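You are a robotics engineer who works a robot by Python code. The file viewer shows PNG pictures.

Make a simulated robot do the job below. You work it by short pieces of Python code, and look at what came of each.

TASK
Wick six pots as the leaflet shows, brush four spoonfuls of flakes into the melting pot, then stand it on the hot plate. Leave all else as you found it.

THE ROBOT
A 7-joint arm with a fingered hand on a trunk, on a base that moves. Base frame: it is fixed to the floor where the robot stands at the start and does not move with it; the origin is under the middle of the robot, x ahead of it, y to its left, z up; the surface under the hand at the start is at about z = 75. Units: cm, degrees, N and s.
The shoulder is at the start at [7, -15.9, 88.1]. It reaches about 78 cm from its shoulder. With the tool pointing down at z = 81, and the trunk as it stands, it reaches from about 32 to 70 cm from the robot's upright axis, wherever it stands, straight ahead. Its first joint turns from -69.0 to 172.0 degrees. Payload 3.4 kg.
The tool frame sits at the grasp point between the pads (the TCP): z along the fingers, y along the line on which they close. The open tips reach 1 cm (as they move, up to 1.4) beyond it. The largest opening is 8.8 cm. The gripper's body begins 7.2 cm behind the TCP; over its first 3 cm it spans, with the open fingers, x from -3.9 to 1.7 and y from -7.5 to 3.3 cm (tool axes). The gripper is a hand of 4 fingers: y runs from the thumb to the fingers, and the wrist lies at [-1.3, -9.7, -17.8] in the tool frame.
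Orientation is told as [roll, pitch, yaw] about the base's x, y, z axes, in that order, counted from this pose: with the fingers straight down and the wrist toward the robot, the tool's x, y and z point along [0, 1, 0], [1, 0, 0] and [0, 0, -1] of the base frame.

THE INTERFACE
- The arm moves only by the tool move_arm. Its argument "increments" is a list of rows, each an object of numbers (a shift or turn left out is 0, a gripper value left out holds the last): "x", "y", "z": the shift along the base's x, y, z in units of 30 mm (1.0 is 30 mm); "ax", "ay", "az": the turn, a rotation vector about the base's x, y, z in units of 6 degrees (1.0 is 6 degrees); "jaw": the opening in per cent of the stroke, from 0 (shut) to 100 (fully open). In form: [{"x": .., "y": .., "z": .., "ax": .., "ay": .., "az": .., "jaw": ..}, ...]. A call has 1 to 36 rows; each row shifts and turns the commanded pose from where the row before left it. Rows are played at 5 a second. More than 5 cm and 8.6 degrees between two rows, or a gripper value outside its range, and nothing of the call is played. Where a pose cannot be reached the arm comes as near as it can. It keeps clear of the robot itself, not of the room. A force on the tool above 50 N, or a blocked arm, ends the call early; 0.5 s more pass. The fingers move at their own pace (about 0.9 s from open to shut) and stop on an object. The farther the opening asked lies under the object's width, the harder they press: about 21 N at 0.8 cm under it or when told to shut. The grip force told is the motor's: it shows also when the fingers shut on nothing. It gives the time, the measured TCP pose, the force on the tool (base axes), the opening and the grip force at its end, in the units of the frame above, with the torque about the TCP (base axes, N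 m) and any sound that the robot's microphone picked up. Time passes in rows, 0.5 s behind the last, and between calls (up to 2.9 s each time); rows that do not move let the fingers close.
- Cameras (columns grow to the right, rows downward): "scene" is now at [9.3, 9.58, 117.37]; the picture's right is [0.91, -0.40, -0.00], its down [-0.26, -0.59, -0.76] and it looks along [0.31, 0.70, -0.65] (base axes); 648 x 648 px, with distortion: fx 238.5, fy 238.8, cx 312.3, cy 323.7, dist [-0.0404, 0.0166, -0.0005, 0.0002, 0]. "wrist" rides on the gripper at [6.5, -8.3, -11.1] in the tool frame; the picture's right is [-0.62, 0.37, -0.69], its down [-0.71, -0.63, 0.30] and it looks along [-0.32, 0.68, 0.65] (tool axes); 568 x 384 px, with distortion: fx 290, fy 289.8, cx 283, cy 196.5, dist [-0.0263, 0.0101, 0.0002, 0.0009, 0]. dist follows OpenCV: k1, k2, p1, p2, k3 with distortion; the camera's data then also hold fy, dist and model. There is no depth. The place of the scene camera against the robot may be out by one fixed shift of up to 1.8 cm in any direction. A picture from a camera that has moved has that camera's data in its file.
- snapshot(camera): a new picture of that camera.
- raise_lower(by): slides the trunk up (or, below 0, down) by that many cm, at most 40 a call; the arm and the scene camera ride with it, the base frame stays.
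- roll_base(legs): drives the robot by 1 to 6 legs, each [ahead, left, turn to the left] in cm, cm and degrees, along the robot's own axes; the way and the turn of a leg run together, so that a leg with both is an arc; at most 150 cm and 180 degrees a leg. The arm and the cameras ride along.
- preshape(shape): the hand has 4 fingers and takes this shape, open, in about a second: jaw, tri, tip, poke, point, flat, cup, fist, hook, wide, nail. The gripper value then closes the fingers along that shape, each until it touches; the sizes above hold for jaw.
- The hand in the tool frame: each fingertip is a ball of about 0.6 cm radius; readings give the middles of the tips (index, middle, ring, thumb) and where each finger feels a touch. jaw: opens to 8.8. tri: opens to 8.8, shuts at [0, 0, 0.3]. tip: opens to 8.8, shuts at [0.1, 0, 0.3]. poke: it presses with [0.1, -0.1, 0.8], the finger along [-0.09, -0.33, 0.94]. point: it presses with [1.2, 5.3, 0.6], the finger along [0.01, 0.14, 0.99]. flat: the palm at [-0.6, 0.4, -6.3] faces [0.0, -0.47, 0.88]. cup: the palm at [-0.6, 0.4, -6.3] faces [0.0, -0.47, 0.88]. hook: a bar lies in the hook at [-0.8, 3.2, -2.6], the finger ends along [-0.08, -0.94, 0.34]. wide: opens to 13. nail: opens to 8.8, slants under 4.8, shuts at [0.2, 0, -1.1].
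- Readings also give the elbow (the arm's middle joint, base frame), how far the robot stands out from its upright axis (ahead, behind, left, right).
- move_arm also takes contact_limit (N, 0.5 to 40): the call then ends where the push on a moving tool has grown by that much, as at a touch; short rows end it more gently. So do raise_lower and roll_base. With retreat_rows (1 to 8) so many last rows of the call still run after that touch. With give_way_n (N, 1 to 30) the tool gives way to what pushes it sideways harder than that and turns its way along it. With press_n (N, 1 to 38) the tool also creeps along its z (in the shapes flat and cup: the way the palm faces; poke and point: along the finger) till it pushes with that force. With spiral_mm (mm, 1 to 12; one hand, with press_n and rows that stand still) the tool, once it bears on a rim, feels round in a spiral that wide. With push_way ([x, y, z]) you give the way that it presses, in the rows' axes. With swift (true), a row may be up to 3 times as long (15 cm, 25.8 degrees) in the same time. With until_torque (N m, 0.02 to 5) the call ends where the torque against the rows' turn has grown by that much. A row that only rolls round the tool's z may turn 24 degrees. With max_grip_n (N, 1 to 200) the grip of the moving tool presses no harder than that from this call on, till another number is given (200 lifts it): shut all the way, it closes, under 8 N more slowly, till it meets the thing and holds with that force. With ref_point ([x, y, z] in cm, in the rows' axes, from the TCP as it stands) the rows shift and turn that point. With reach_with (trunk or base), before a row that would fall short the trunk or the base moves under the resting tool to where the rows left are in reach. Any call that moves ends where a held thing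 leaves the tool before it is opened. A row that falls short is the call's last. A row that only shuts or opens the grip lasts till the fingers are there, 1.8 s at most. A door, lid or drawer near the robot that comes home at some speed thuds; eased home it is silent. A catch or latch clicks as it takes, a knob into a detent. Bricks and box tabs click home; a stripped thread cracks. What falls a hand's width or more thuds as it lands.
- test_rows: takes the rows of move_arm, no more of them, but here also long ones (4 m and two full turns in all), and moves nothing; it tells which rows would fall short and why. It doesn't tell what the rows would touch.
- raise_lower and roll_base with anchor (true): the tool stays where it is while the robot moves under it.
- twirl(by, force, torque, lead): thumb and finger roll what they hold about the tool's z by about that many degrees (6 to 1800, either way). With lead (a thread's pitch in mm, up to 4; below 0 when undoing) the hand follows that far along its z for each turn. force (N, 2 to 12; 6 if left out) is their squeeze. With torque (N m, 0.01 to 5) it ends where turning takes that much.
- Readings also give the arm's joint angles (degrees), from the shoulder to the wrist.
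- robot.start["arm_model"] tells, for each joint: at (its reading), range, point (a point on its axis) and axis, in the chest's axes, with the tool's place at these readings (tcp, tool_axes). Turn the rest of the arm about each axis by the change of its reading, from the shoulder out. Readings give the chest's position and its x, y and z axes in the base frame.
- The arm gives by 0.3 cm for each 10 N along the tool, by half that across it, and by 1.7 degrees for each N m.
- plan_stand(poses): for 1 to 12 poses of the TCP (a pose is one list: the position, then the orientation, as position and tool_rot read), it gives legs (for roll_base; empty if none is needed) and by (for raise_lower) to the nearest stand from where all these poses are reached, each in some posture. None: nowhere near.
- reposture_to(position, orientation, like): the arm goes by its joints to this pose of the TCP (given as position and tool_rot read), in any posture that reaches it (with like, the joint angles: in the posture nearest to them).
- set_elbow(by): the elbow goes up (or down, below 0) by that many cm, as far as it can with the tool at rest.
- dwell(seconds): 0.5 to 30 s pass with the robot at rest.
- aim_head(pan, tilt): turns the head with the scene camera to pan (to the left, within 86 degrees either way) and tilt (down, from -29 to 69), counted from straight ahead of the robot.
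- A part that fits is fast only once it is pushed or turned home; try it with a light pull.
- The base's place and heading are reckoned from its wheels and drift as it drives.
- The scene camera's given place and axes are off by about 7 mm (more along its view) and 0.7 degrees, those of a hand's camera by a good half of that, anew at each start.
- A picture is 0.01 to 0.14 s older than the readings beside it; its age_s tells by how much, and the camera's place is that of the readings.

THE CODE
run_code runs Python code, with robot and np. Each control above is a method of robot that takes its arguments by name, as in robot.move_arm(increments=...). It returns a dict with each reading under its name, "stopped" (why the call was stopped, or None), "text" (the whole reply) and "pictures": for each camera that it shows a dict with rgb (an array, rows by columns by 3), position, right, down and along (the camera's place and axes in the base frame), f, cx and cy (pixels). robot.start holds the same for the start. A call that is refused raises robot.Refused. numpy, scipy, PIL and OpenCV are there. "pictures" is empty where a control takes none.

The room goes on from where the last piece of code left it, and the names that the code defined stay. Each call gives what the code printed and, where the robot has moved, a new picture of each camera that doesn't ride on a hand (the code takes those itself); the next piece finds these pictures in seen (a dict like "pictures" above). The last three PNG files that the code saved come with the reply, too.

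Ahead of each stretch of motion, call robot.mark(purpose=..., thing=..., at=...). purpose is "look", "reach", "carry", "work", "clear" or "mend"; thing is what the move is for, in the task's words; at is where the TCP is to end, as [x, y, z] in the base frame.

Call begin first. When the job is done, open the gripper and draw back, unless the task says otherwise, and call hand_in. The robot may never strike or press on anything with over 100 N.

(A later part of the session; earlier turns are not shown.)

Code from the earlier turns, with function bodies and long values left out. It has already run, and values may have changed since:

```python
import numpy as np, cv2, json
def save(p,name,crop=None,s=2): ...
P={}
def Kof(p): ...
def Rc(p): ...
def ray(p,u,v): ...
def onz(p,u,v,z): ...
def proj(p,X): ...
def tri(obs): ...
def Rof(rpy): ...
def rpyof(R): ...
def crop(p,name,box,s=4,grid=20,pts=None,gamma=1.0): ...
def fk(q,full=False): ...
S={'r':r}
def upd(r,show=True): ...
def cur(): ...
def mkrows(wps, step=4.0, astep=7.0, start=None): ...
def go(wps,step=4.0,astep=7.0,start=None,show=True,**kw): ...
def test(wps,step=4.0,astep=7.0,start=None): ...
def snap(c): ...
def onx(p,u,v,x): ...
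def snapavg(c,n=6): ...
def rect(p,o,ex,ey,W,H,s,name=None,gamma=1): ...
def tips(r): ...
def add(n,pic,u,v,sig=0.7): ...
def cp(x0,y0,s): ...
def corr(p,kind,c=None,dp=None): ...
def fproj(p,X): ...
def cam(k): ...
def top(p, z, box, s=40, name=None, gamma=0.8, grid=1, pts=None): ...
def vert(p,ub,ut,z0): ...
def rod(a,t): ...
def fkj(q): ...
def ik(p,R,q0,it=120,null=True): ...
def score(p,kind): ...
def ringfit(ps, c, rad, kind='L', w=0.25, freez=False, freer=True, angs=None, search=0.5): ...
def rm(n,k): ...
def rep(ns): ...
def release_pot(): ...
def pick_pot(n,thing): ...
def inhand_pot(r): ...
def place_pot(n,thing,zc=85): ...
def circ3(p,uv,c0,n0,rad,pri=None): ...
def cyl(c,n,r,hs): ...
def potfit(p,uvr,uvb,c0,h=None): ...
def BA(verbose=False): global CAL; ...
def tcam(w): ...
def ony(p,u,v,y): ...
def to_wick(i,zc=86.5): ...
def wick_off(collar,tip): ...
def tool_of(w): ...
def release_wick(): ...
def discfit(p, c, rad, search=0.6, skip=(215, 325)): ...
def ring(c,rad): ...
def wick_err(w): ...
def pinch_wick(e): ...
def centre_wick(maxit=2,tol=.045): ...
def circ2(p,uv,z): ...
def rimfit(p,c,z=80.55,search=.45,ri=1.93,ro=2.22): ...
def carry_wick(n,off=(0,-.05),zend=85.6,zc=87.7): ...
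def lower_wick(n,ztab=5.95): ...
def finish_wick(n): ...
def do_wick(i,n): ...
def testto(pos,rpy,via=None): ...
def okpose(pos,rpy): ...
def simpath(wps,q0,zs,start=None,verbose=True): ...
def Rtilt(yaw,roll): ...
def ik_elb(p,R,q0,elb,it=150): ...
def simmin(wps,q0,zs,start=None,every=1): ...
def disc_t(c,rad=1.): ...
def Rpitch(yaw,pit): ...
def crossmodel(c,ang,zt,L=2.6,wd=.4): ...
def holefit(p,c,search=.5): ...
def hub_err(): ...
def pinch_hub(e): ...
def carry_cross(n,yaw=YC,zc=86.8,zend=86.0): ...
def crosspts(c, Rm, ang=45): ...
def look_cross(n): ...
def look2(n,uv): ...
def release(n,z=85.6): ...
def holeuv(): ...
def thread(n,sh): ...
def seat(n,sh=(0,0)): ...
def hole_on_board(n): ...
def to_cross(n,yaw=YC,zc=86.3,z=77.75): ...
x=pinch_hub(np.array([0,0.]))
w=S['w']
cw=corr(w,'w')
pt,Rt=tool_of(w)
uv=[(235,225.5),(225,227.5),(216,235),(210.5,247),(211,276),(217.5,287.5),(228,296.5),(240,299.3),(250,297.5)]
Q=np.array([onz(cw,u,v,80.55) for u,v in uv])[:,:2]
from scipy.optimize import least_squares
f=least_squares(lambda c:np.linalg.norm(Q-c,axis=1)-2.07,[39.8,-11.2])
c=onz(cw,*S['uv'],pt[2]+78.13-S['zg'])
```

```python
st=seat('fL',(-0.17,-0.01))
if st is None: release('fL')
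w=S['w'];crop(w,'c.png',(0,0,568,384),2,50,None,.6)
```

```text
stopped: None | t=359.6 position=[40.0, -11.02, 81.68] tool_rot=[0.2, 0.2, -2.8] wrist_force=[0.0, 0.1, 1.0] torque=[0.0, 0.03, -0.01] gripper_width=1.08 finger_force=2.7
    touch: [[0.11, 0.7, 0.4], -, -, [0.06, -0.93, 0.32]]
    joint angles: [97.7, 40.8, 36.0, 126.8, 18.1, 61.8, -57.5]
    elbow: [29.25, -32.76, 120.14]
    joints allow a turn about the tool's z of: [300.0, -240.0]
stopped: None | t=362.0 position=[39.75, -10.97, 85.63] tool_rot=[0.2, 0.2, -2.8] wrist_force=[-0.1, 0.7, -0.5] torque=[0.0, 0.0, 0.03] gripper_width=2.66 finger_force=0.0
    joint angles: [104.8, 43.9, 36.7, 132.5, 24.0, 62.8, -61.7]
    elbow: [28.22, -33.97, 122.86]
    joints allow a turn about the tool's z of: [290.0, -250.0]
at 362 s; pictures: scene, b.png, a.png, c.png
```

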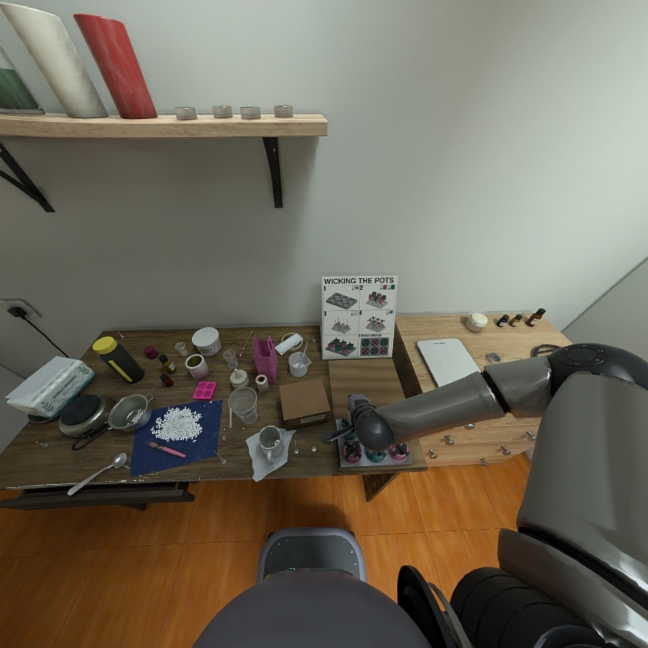

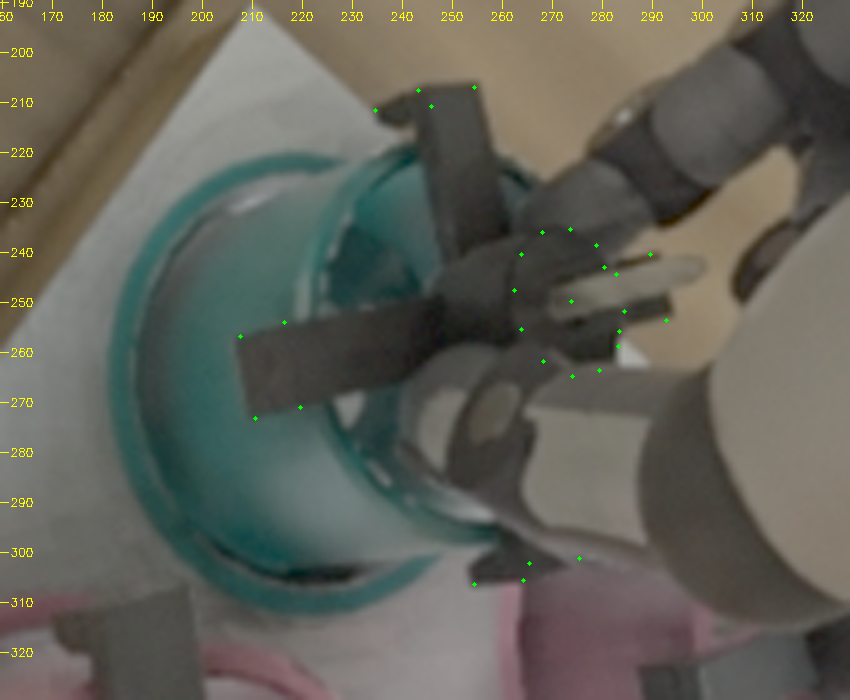

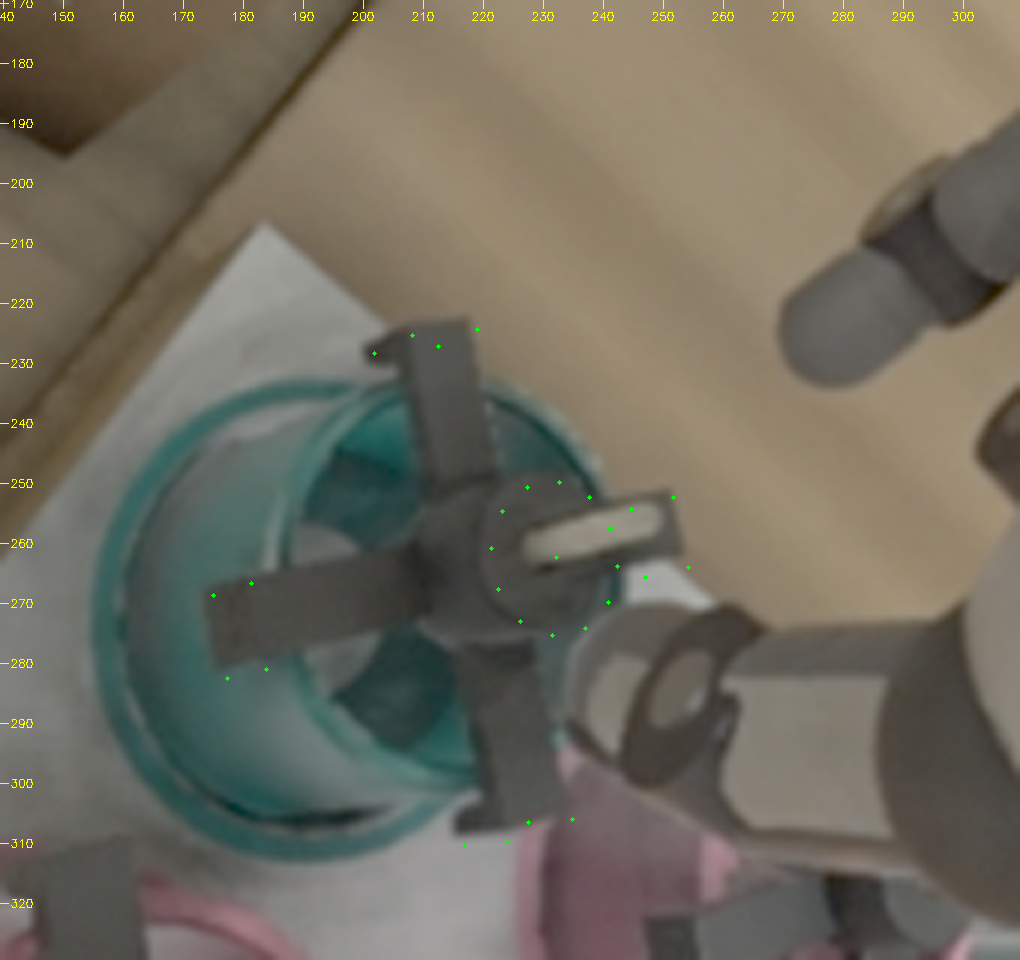

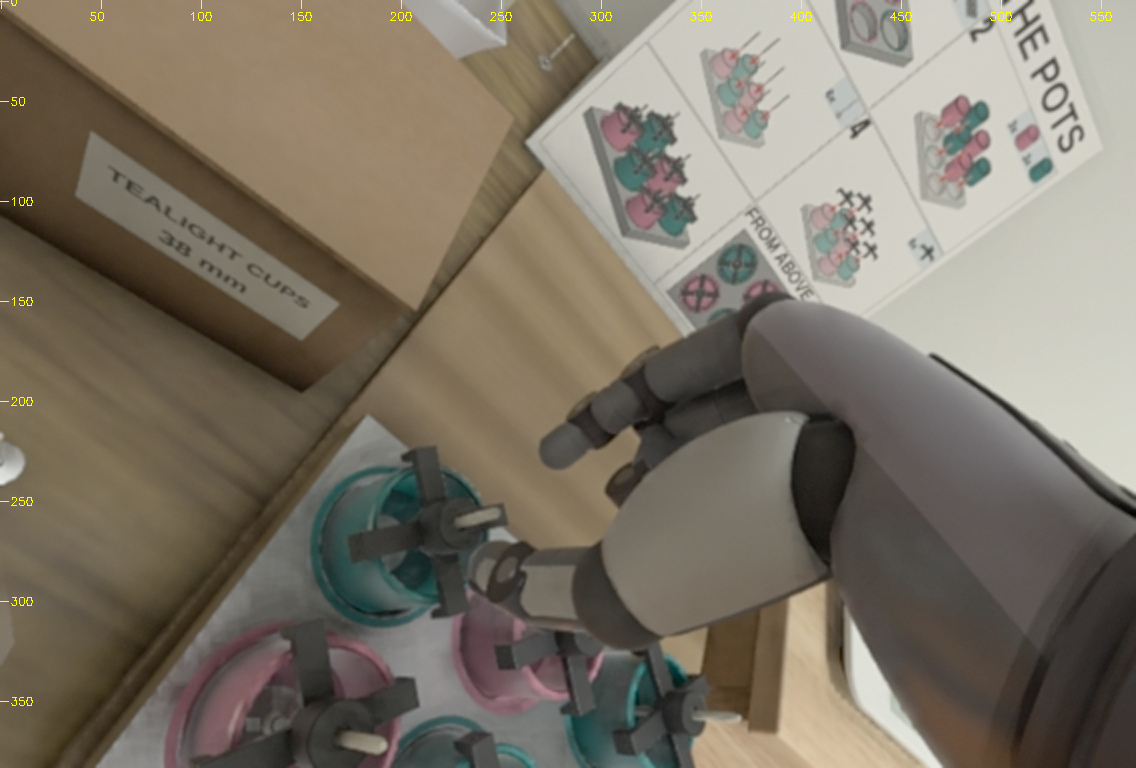

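```python
s=snapavg('scene',6);P['sA']=s
crop(s,'a.png',(0,320,260,520),5,20,None,.7)
print({k:(np.round(v['position'],1),np.round(v['along'],2)) for k,v in P.items() if k.startswith('s')})
```

```text
{'s0': (array([  9.3,   9.6, 117.4]), array([ 0.31,  0.7 , -0.65])), 's1': (array([ 15. ,  -0. , 116.5]), array([ 0.71, -0.  , -0.71])), 's2': (array([ 15. ,  -0.2, 116.5]), array([ 0.71,  0.  , -0.71])), 's3': (array([ 15. ,  -0.2, 147.3]), array([ 0.71,  0.  , -0.71])), 's4': (array([ 15.1,  -0.2, 147.6]), array([ 0.71,  0.  , -0.71])), 's5': (array([ 15. ,  -0.2, 147.4]), array([ 0.71,  0.  , -0.71])), 's6': (array([ 14.9,  -0.2, 114.7]), array([ 0.71,  0.  , -0.71])), 'sA': (array([ 15. ,  -0.2, 147.7]), array([ 0.71,  0.  , -0.71]))}
at 362 s; pictures: a.png
```

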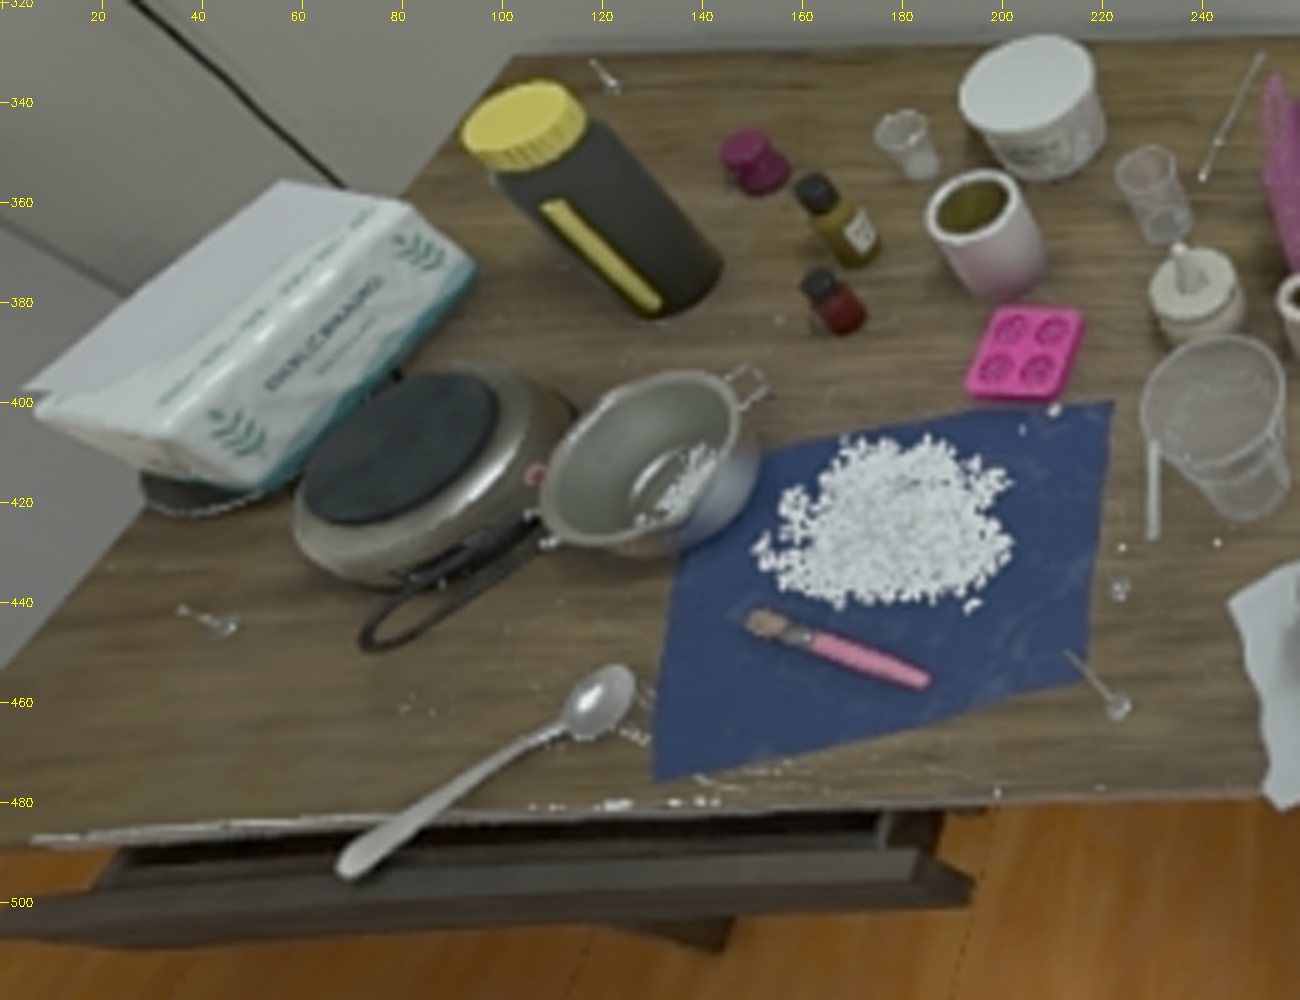

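```python
cs=corr(P['sA'],'s')
top(cs,75.1,(15,75,15,105),13,'a.png',.7,grid=5)
c2=corr(P['s2'],'s');c0=corr(P['s0'],'s')
crop(P['s0'],'b.png',(0,100,648,648),2,50,None,.7)
crop(P['s2'],'c.png',(0,200,300,560),3,20,None,.7)
print(S['r']['text'])
```

```text
t: 362.0
position: [39.75, -10.97, 85.63]
tool_rot: [0.2, 0.2, -2.8]
wrist_force: [-0.1, 0.7, -0.5]
torque: [0.0, 0.0, 0.03]
gripper_width: 2.66
finger_force: 0.0
shape: tip
fingertips: [[0.01, 1.83, 0.3], [-0.7, -0.24, -3.98], [-2.13, -0.61, -4.69], [0.04, -2.1, 0.21]]
joint angles: [104.8, 43.9, 36.7, 132.5, 24.0, 62.8, -61.7]
elbow: [28.22, -33.97, 122.86]
joints allow a turn about the tool's z of: [290.0, -250.0]
trunk travel left (down, up): [-81.3, 2.7]
robot x, y, heading: [0.17, 0.02, -0.3]
stands out: [43.9, 25.9, 26.5, 41.6]
chest position: [0.02, -0.14, 119.25]
chest axes: [[1.0, 0.0, -0.0004], [0.0, 1.0, 0.0011], [0.0004, -0.0011, 1.0]]
head pan, tilt: [0.0, 45.1]
at 362 s; pictures: a.png, b.png, c.png
```

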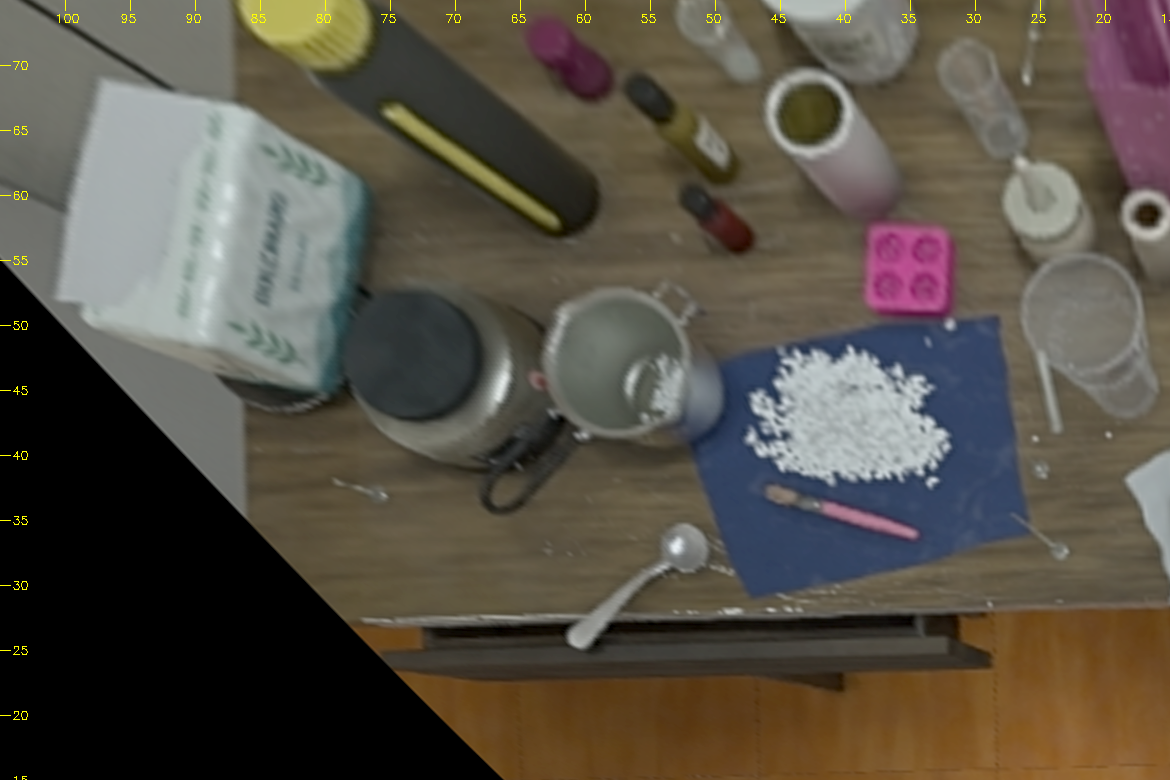

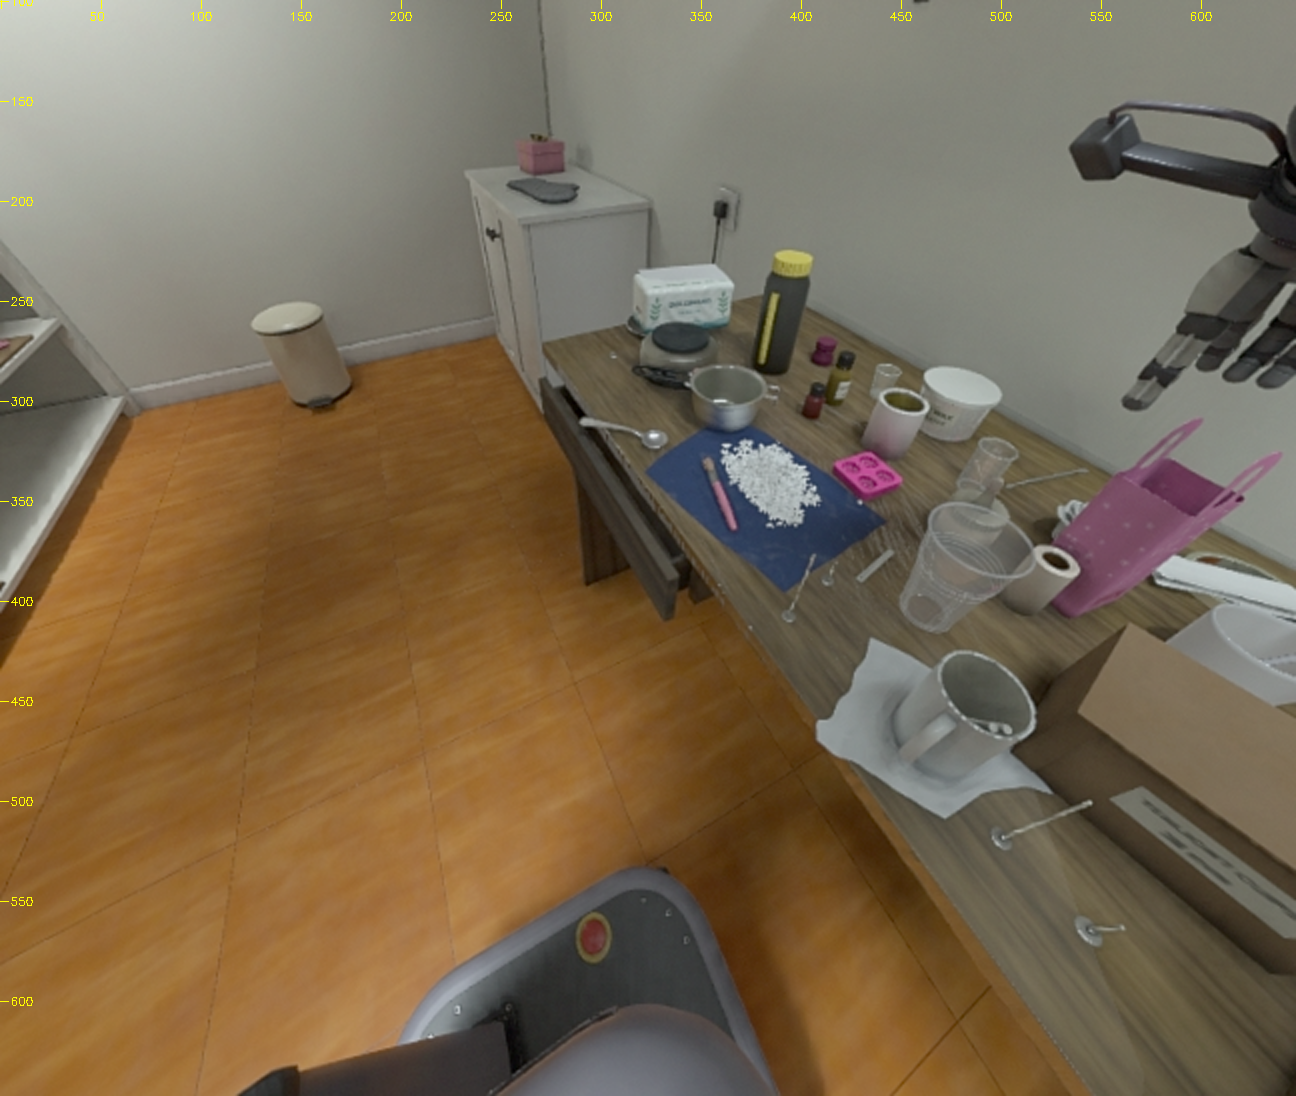

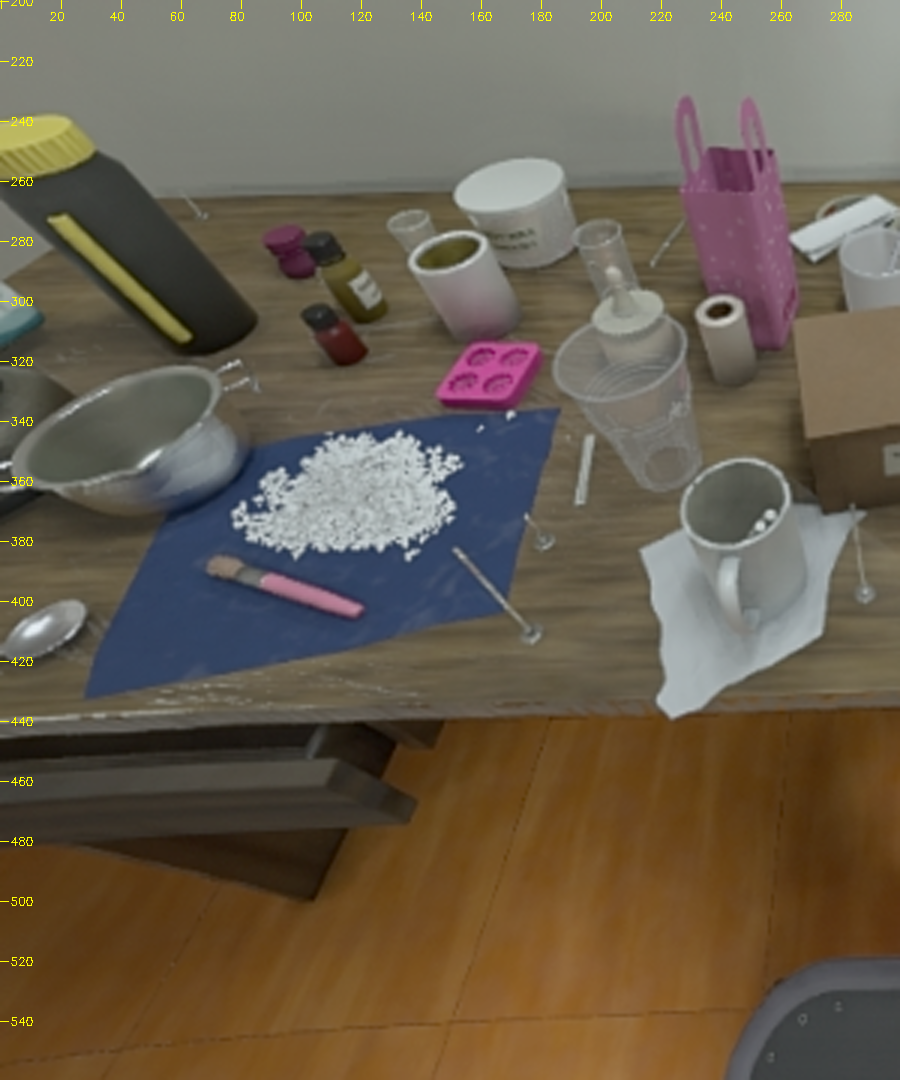

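```python
print('shelf corner',onz(c0,130,407,0),'bin',onz(c0,320,402,0),'leg',onz(c0,292,391,0),onz(c2,104,499,0),'cab',onz(c0,272,305,0))
print('drawer corner',tri([(c0,335,383),(c2,109,453),(cs,183,490)]) if False else '')
robot.mark(purpose="clear", thing="wicked pots", at=[43,-10,97])
p,R=cur()
go([dict(p=[p[0],p[1],p[2]+2]),dict(p=[41,-10.6,92]),dict(p=[43,-10,97])])
s=snapavg('scene',3);crop(s,'a.png',(320,400,430,480),10,10,None,.7)
w=snapavg('wrist',3);crop(w,'b.png',(0,150,300,384),4,50,None,.7)
```

```text
shelf corner [-53.85 110.15   0.  ] bin [41.78 71.07  0.  ] leg [30.32 83.93  0.  ] [30.49 82.84 -0.  ] cab [ 44.52 168.55   0.  ]
drawer corner 
stopped: None | t=363.4 position=[43.23, -10.06, 97.26] tool_rot=[0.2, 0.2, -2.8] wrist_force=[0.2, -0.5, -0.2] torque=[0.01, 0.0, -0.01] gripper_width=2.66 finger_force=0.1
    joint angles: [126.3, 46.1, 42.4, 135.0, 52.0, 60.3, -77.7]
    elbow: [25.12, -34.43, 129.83]
    joints allow a turn about the tool's z of: [330.0, -40.0]
at 363 s; pictures: scene, a.png, b.png
```

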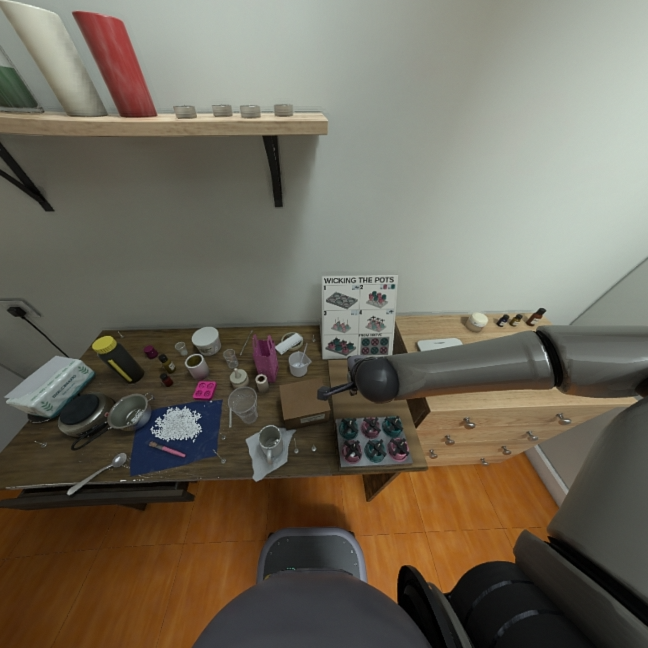

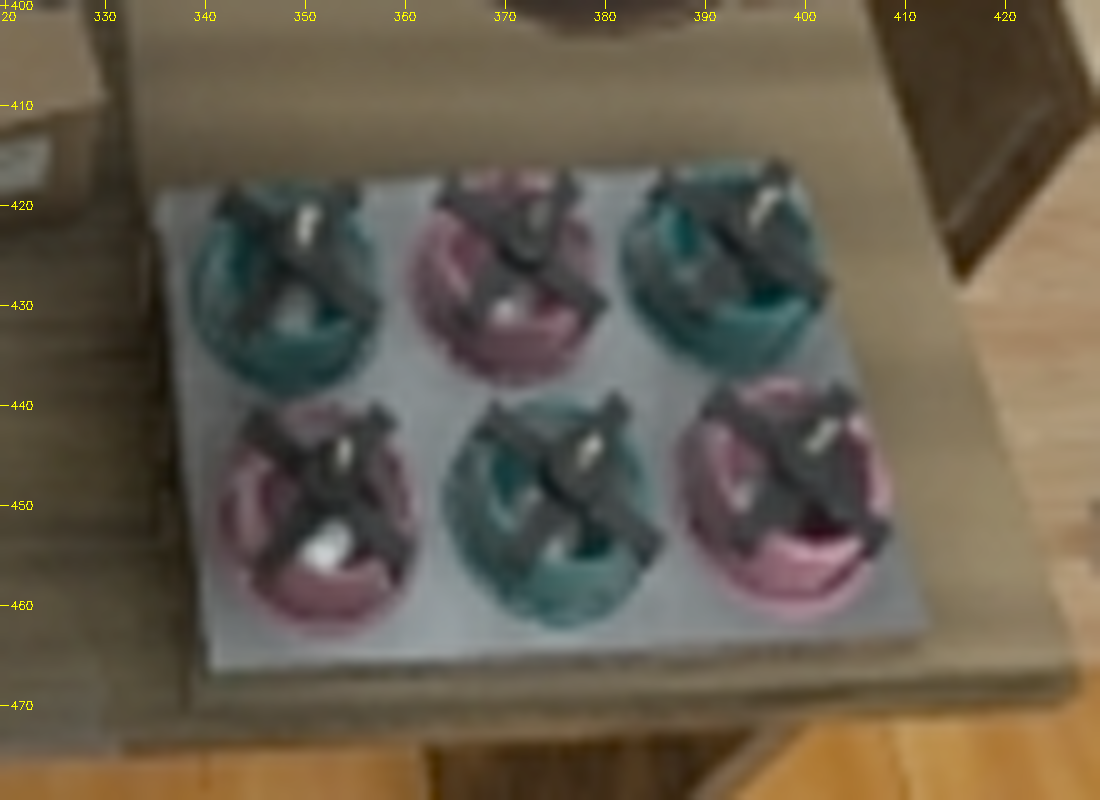

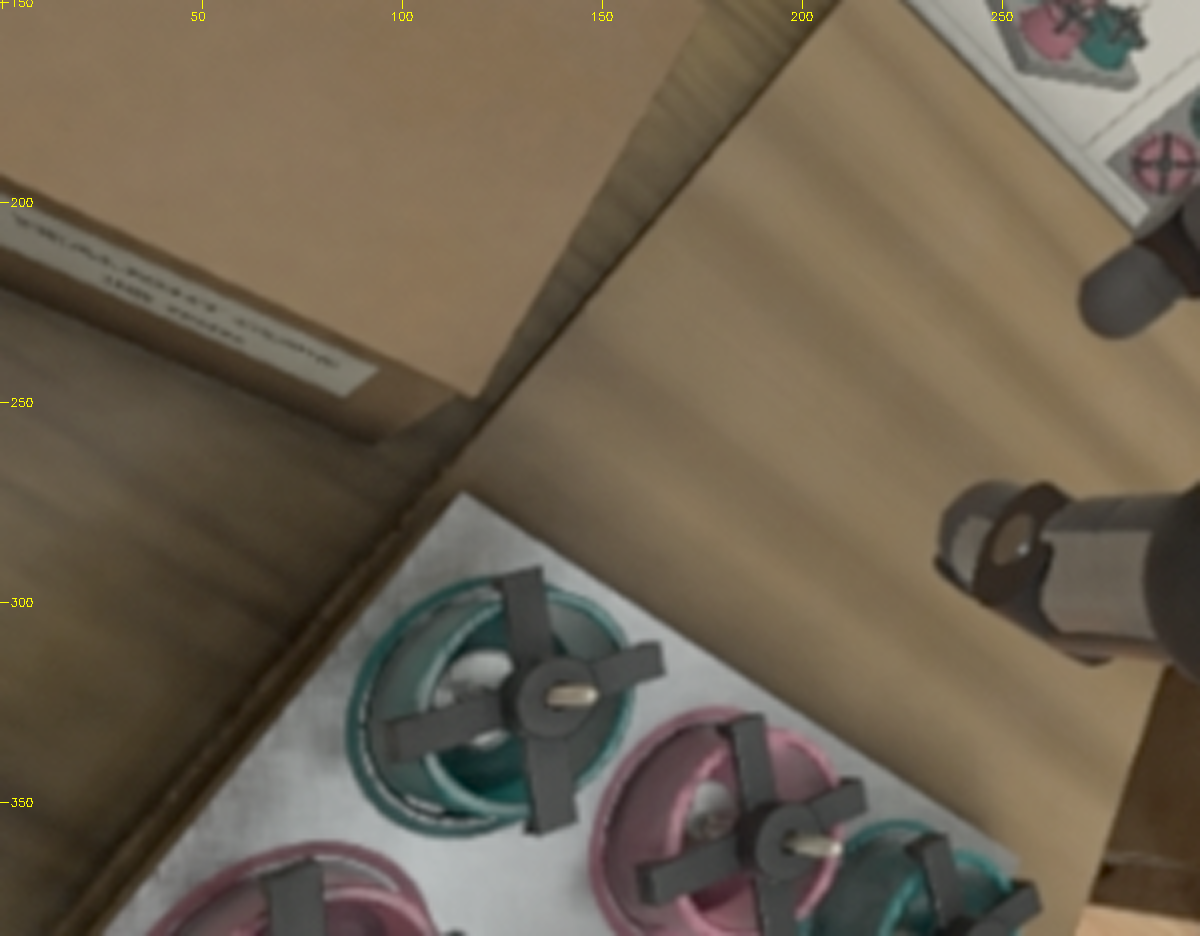

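```python
robot.mark(purpose="reach", thing="brush and spoon", at=[39,28,97])
r=upd(robot.roll_base(legs=[[-4,38,0]]))
print(r['text'])
s=snapavg('scene',8);P['sB']=s;cs=corr(s,'s')
crop(s,'a.png',(130,330,350,510),6,10,None,.7)
top(cs,75.1,(18,68,22,90),18,'b.png',.7,grid=5)
w=snapavg('wrist',4);P['wB']=w;crop(w,'c.png',(0,0,568,384),2,50,None,.7)
```

```text
stopped: None | t=366.2 position=[39.0, 27.92, 97.08] tool_rot=[0.0, -0.3, -3.6] wrist_force=[-0.1, -0.4, -0.1] torque=[0.01, -0.02, -0.03] gripper_width=2.66 finger_force=0.1
    joint angles: [126.2, 46.0, 42.3, 135.2, 51.2, 60.7, -77.1]
    elbow: [20.86, 3.2, 129.74]
t: 366.2
position: [39.0, 27.92, 97.08]
tool_rot: [0.0, -0.3, -3.6]
wrist_force: [-0.1, -0.4, -0.1]
torque: [0.01, -0.02, -0.03]
gripper_width: 2.66
finger_force: 0.1
shape: tip
fingertips: [[0.01, 1.83, 0.3], [-0.7, -0.24, -3.98], [-2.13, -0.61, -4.69], [0.04, -2.1, 0.21]]
joint angles: [126.2, 46.0, 42.3, 135.2, 51.2, 60.7, -77.1]
elbow: [20.86, 3.2, 129.74]
trunk travel left (down, up): [-81.3, 2.7]
robot x, y, heading: [-3.5, 38.1, -0.7]
stands out: [47.2, 25.9, 26.5, 42.1]
chest position: [-3.99, 38.35, 118.95]
chest axes: [[0.9999, -0.0124, -0.0004], [0.0124, 0.9999, 0.0006], [0.0004, -0.0006, 1.0]]
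head pan, tilt: [0.0, 45.1]
at 366 s; pictures: scene, a.png, b.png, c.png
```

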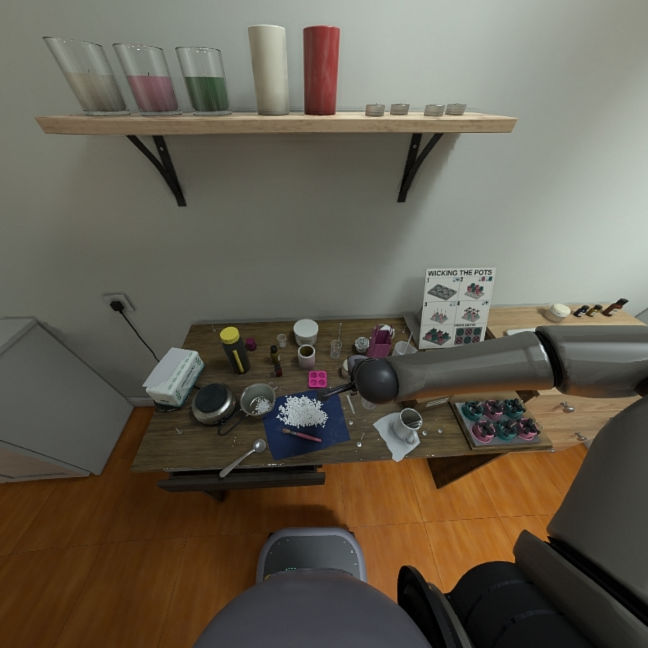

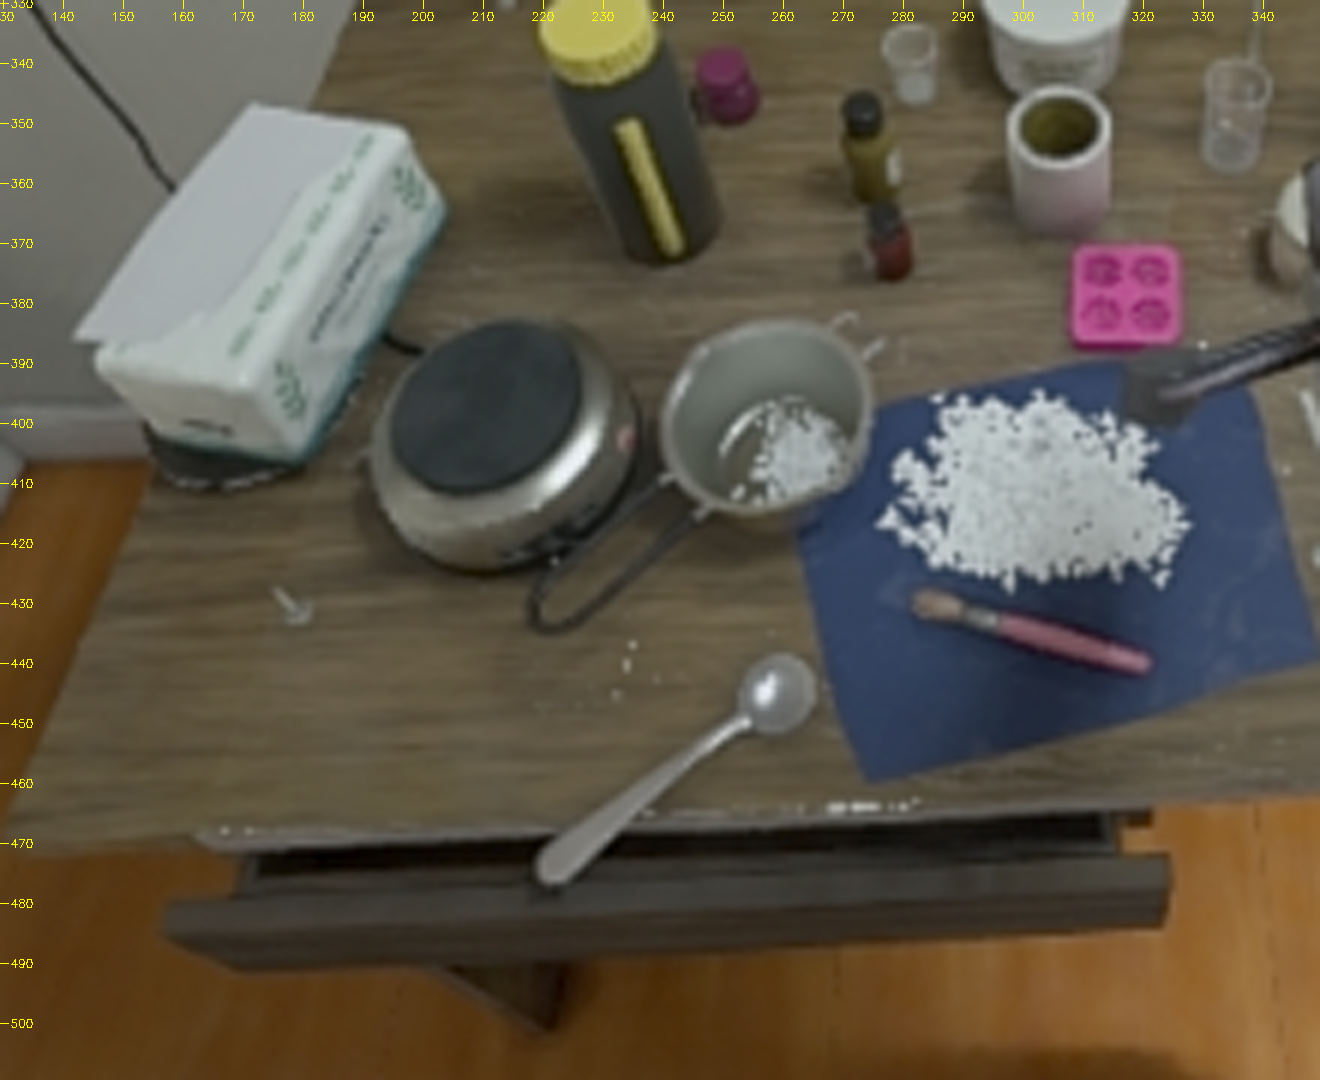

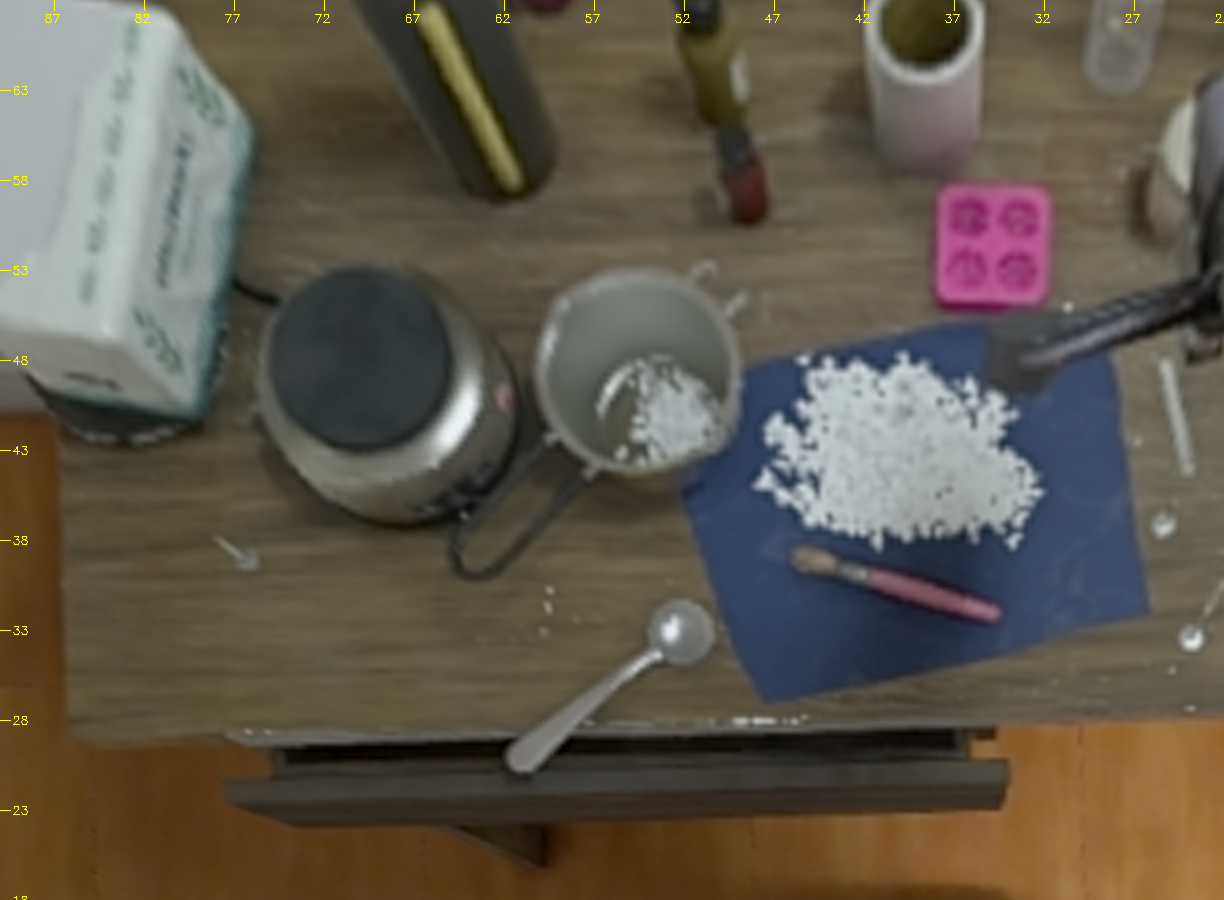

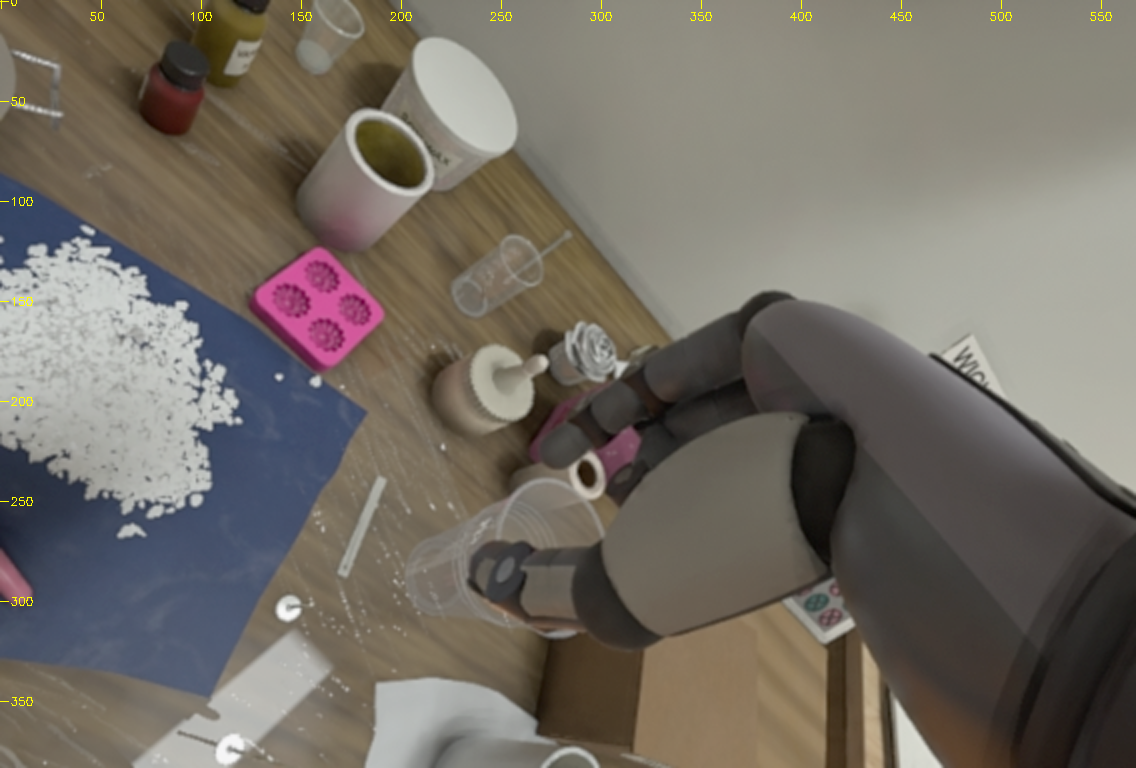

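```python
robot.mark(purpose="reach", thing="brush and spoon", at=[37,53,97])
r=upd(robot.roll_base(legs=[[-2,25,0]]))
print(r['text'])
s=snapavg('scene',8);P['sC']=s;cs=corr(s,'s')
crop(s,'a.png',(220,330,440,510),6,10,None,.7)
w=snapavg('wrist',6);P['wC']=w;crop(w,'c.png',(0,0,400,384),3,50,None,.7)
crop(w,'b.png',(60,250,220,384),8,10,None,.8)
```

```text
stopped: None | t=368.2 position=[37.34, 52.58, 97.14] tool_rot=[0.0, -0.3, -3.9] wrist_force=[0.2, -0.2, 0.7] torque=[-0.02, -0.03, -0.01] gripper_width=2.66 finger_force=0.1
    joint angles: [126.2, 46.1, 42.3, 135.2, 51.2, 60.7, -77.1]
    elbow: [18.98, 28.38, 129.67]
t: 368.2
position: [37.34, 52.58, 97.14]
tool_rot: [0.0, -0.3, -3.9]
wrist_force: [0.2, -0.2, 0.7]
torque: [-0.02, -0.03, -0.01]
gripper_width: 2.66
finger_force: 0.1
shape: tip
fingertips: [[0.01, 1.83, 0.3], [-0.7, -0.24, -3.98], [-2.13, -0.61, -4.69], [0.04, -2.1, 0.21]]
joint angles: [126.2, 46.1, 42.3, 135.2, 51.2, 60.7, -77.1]
elbow: [18.98, 28.38, 129.67]
trunk travel left (down, up): [-81.3, 2.7]
robot x, y, heading: [-5.35, 63.23, -0.9]
stands out: [47.2, 25.6, 25.0, 42.4]
chest position: [-5.49, 63.22, 119.06]
chest axes: [[0.9999, -0.0172, -0.0005], [0.0172, 0.9998, 0.0027], [0.0005, -0.0027, 1.0]]
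head pan, tilt: [0.0, 45.1]
at 368 s; pictures: scene, a.png, c.png, b.png
```

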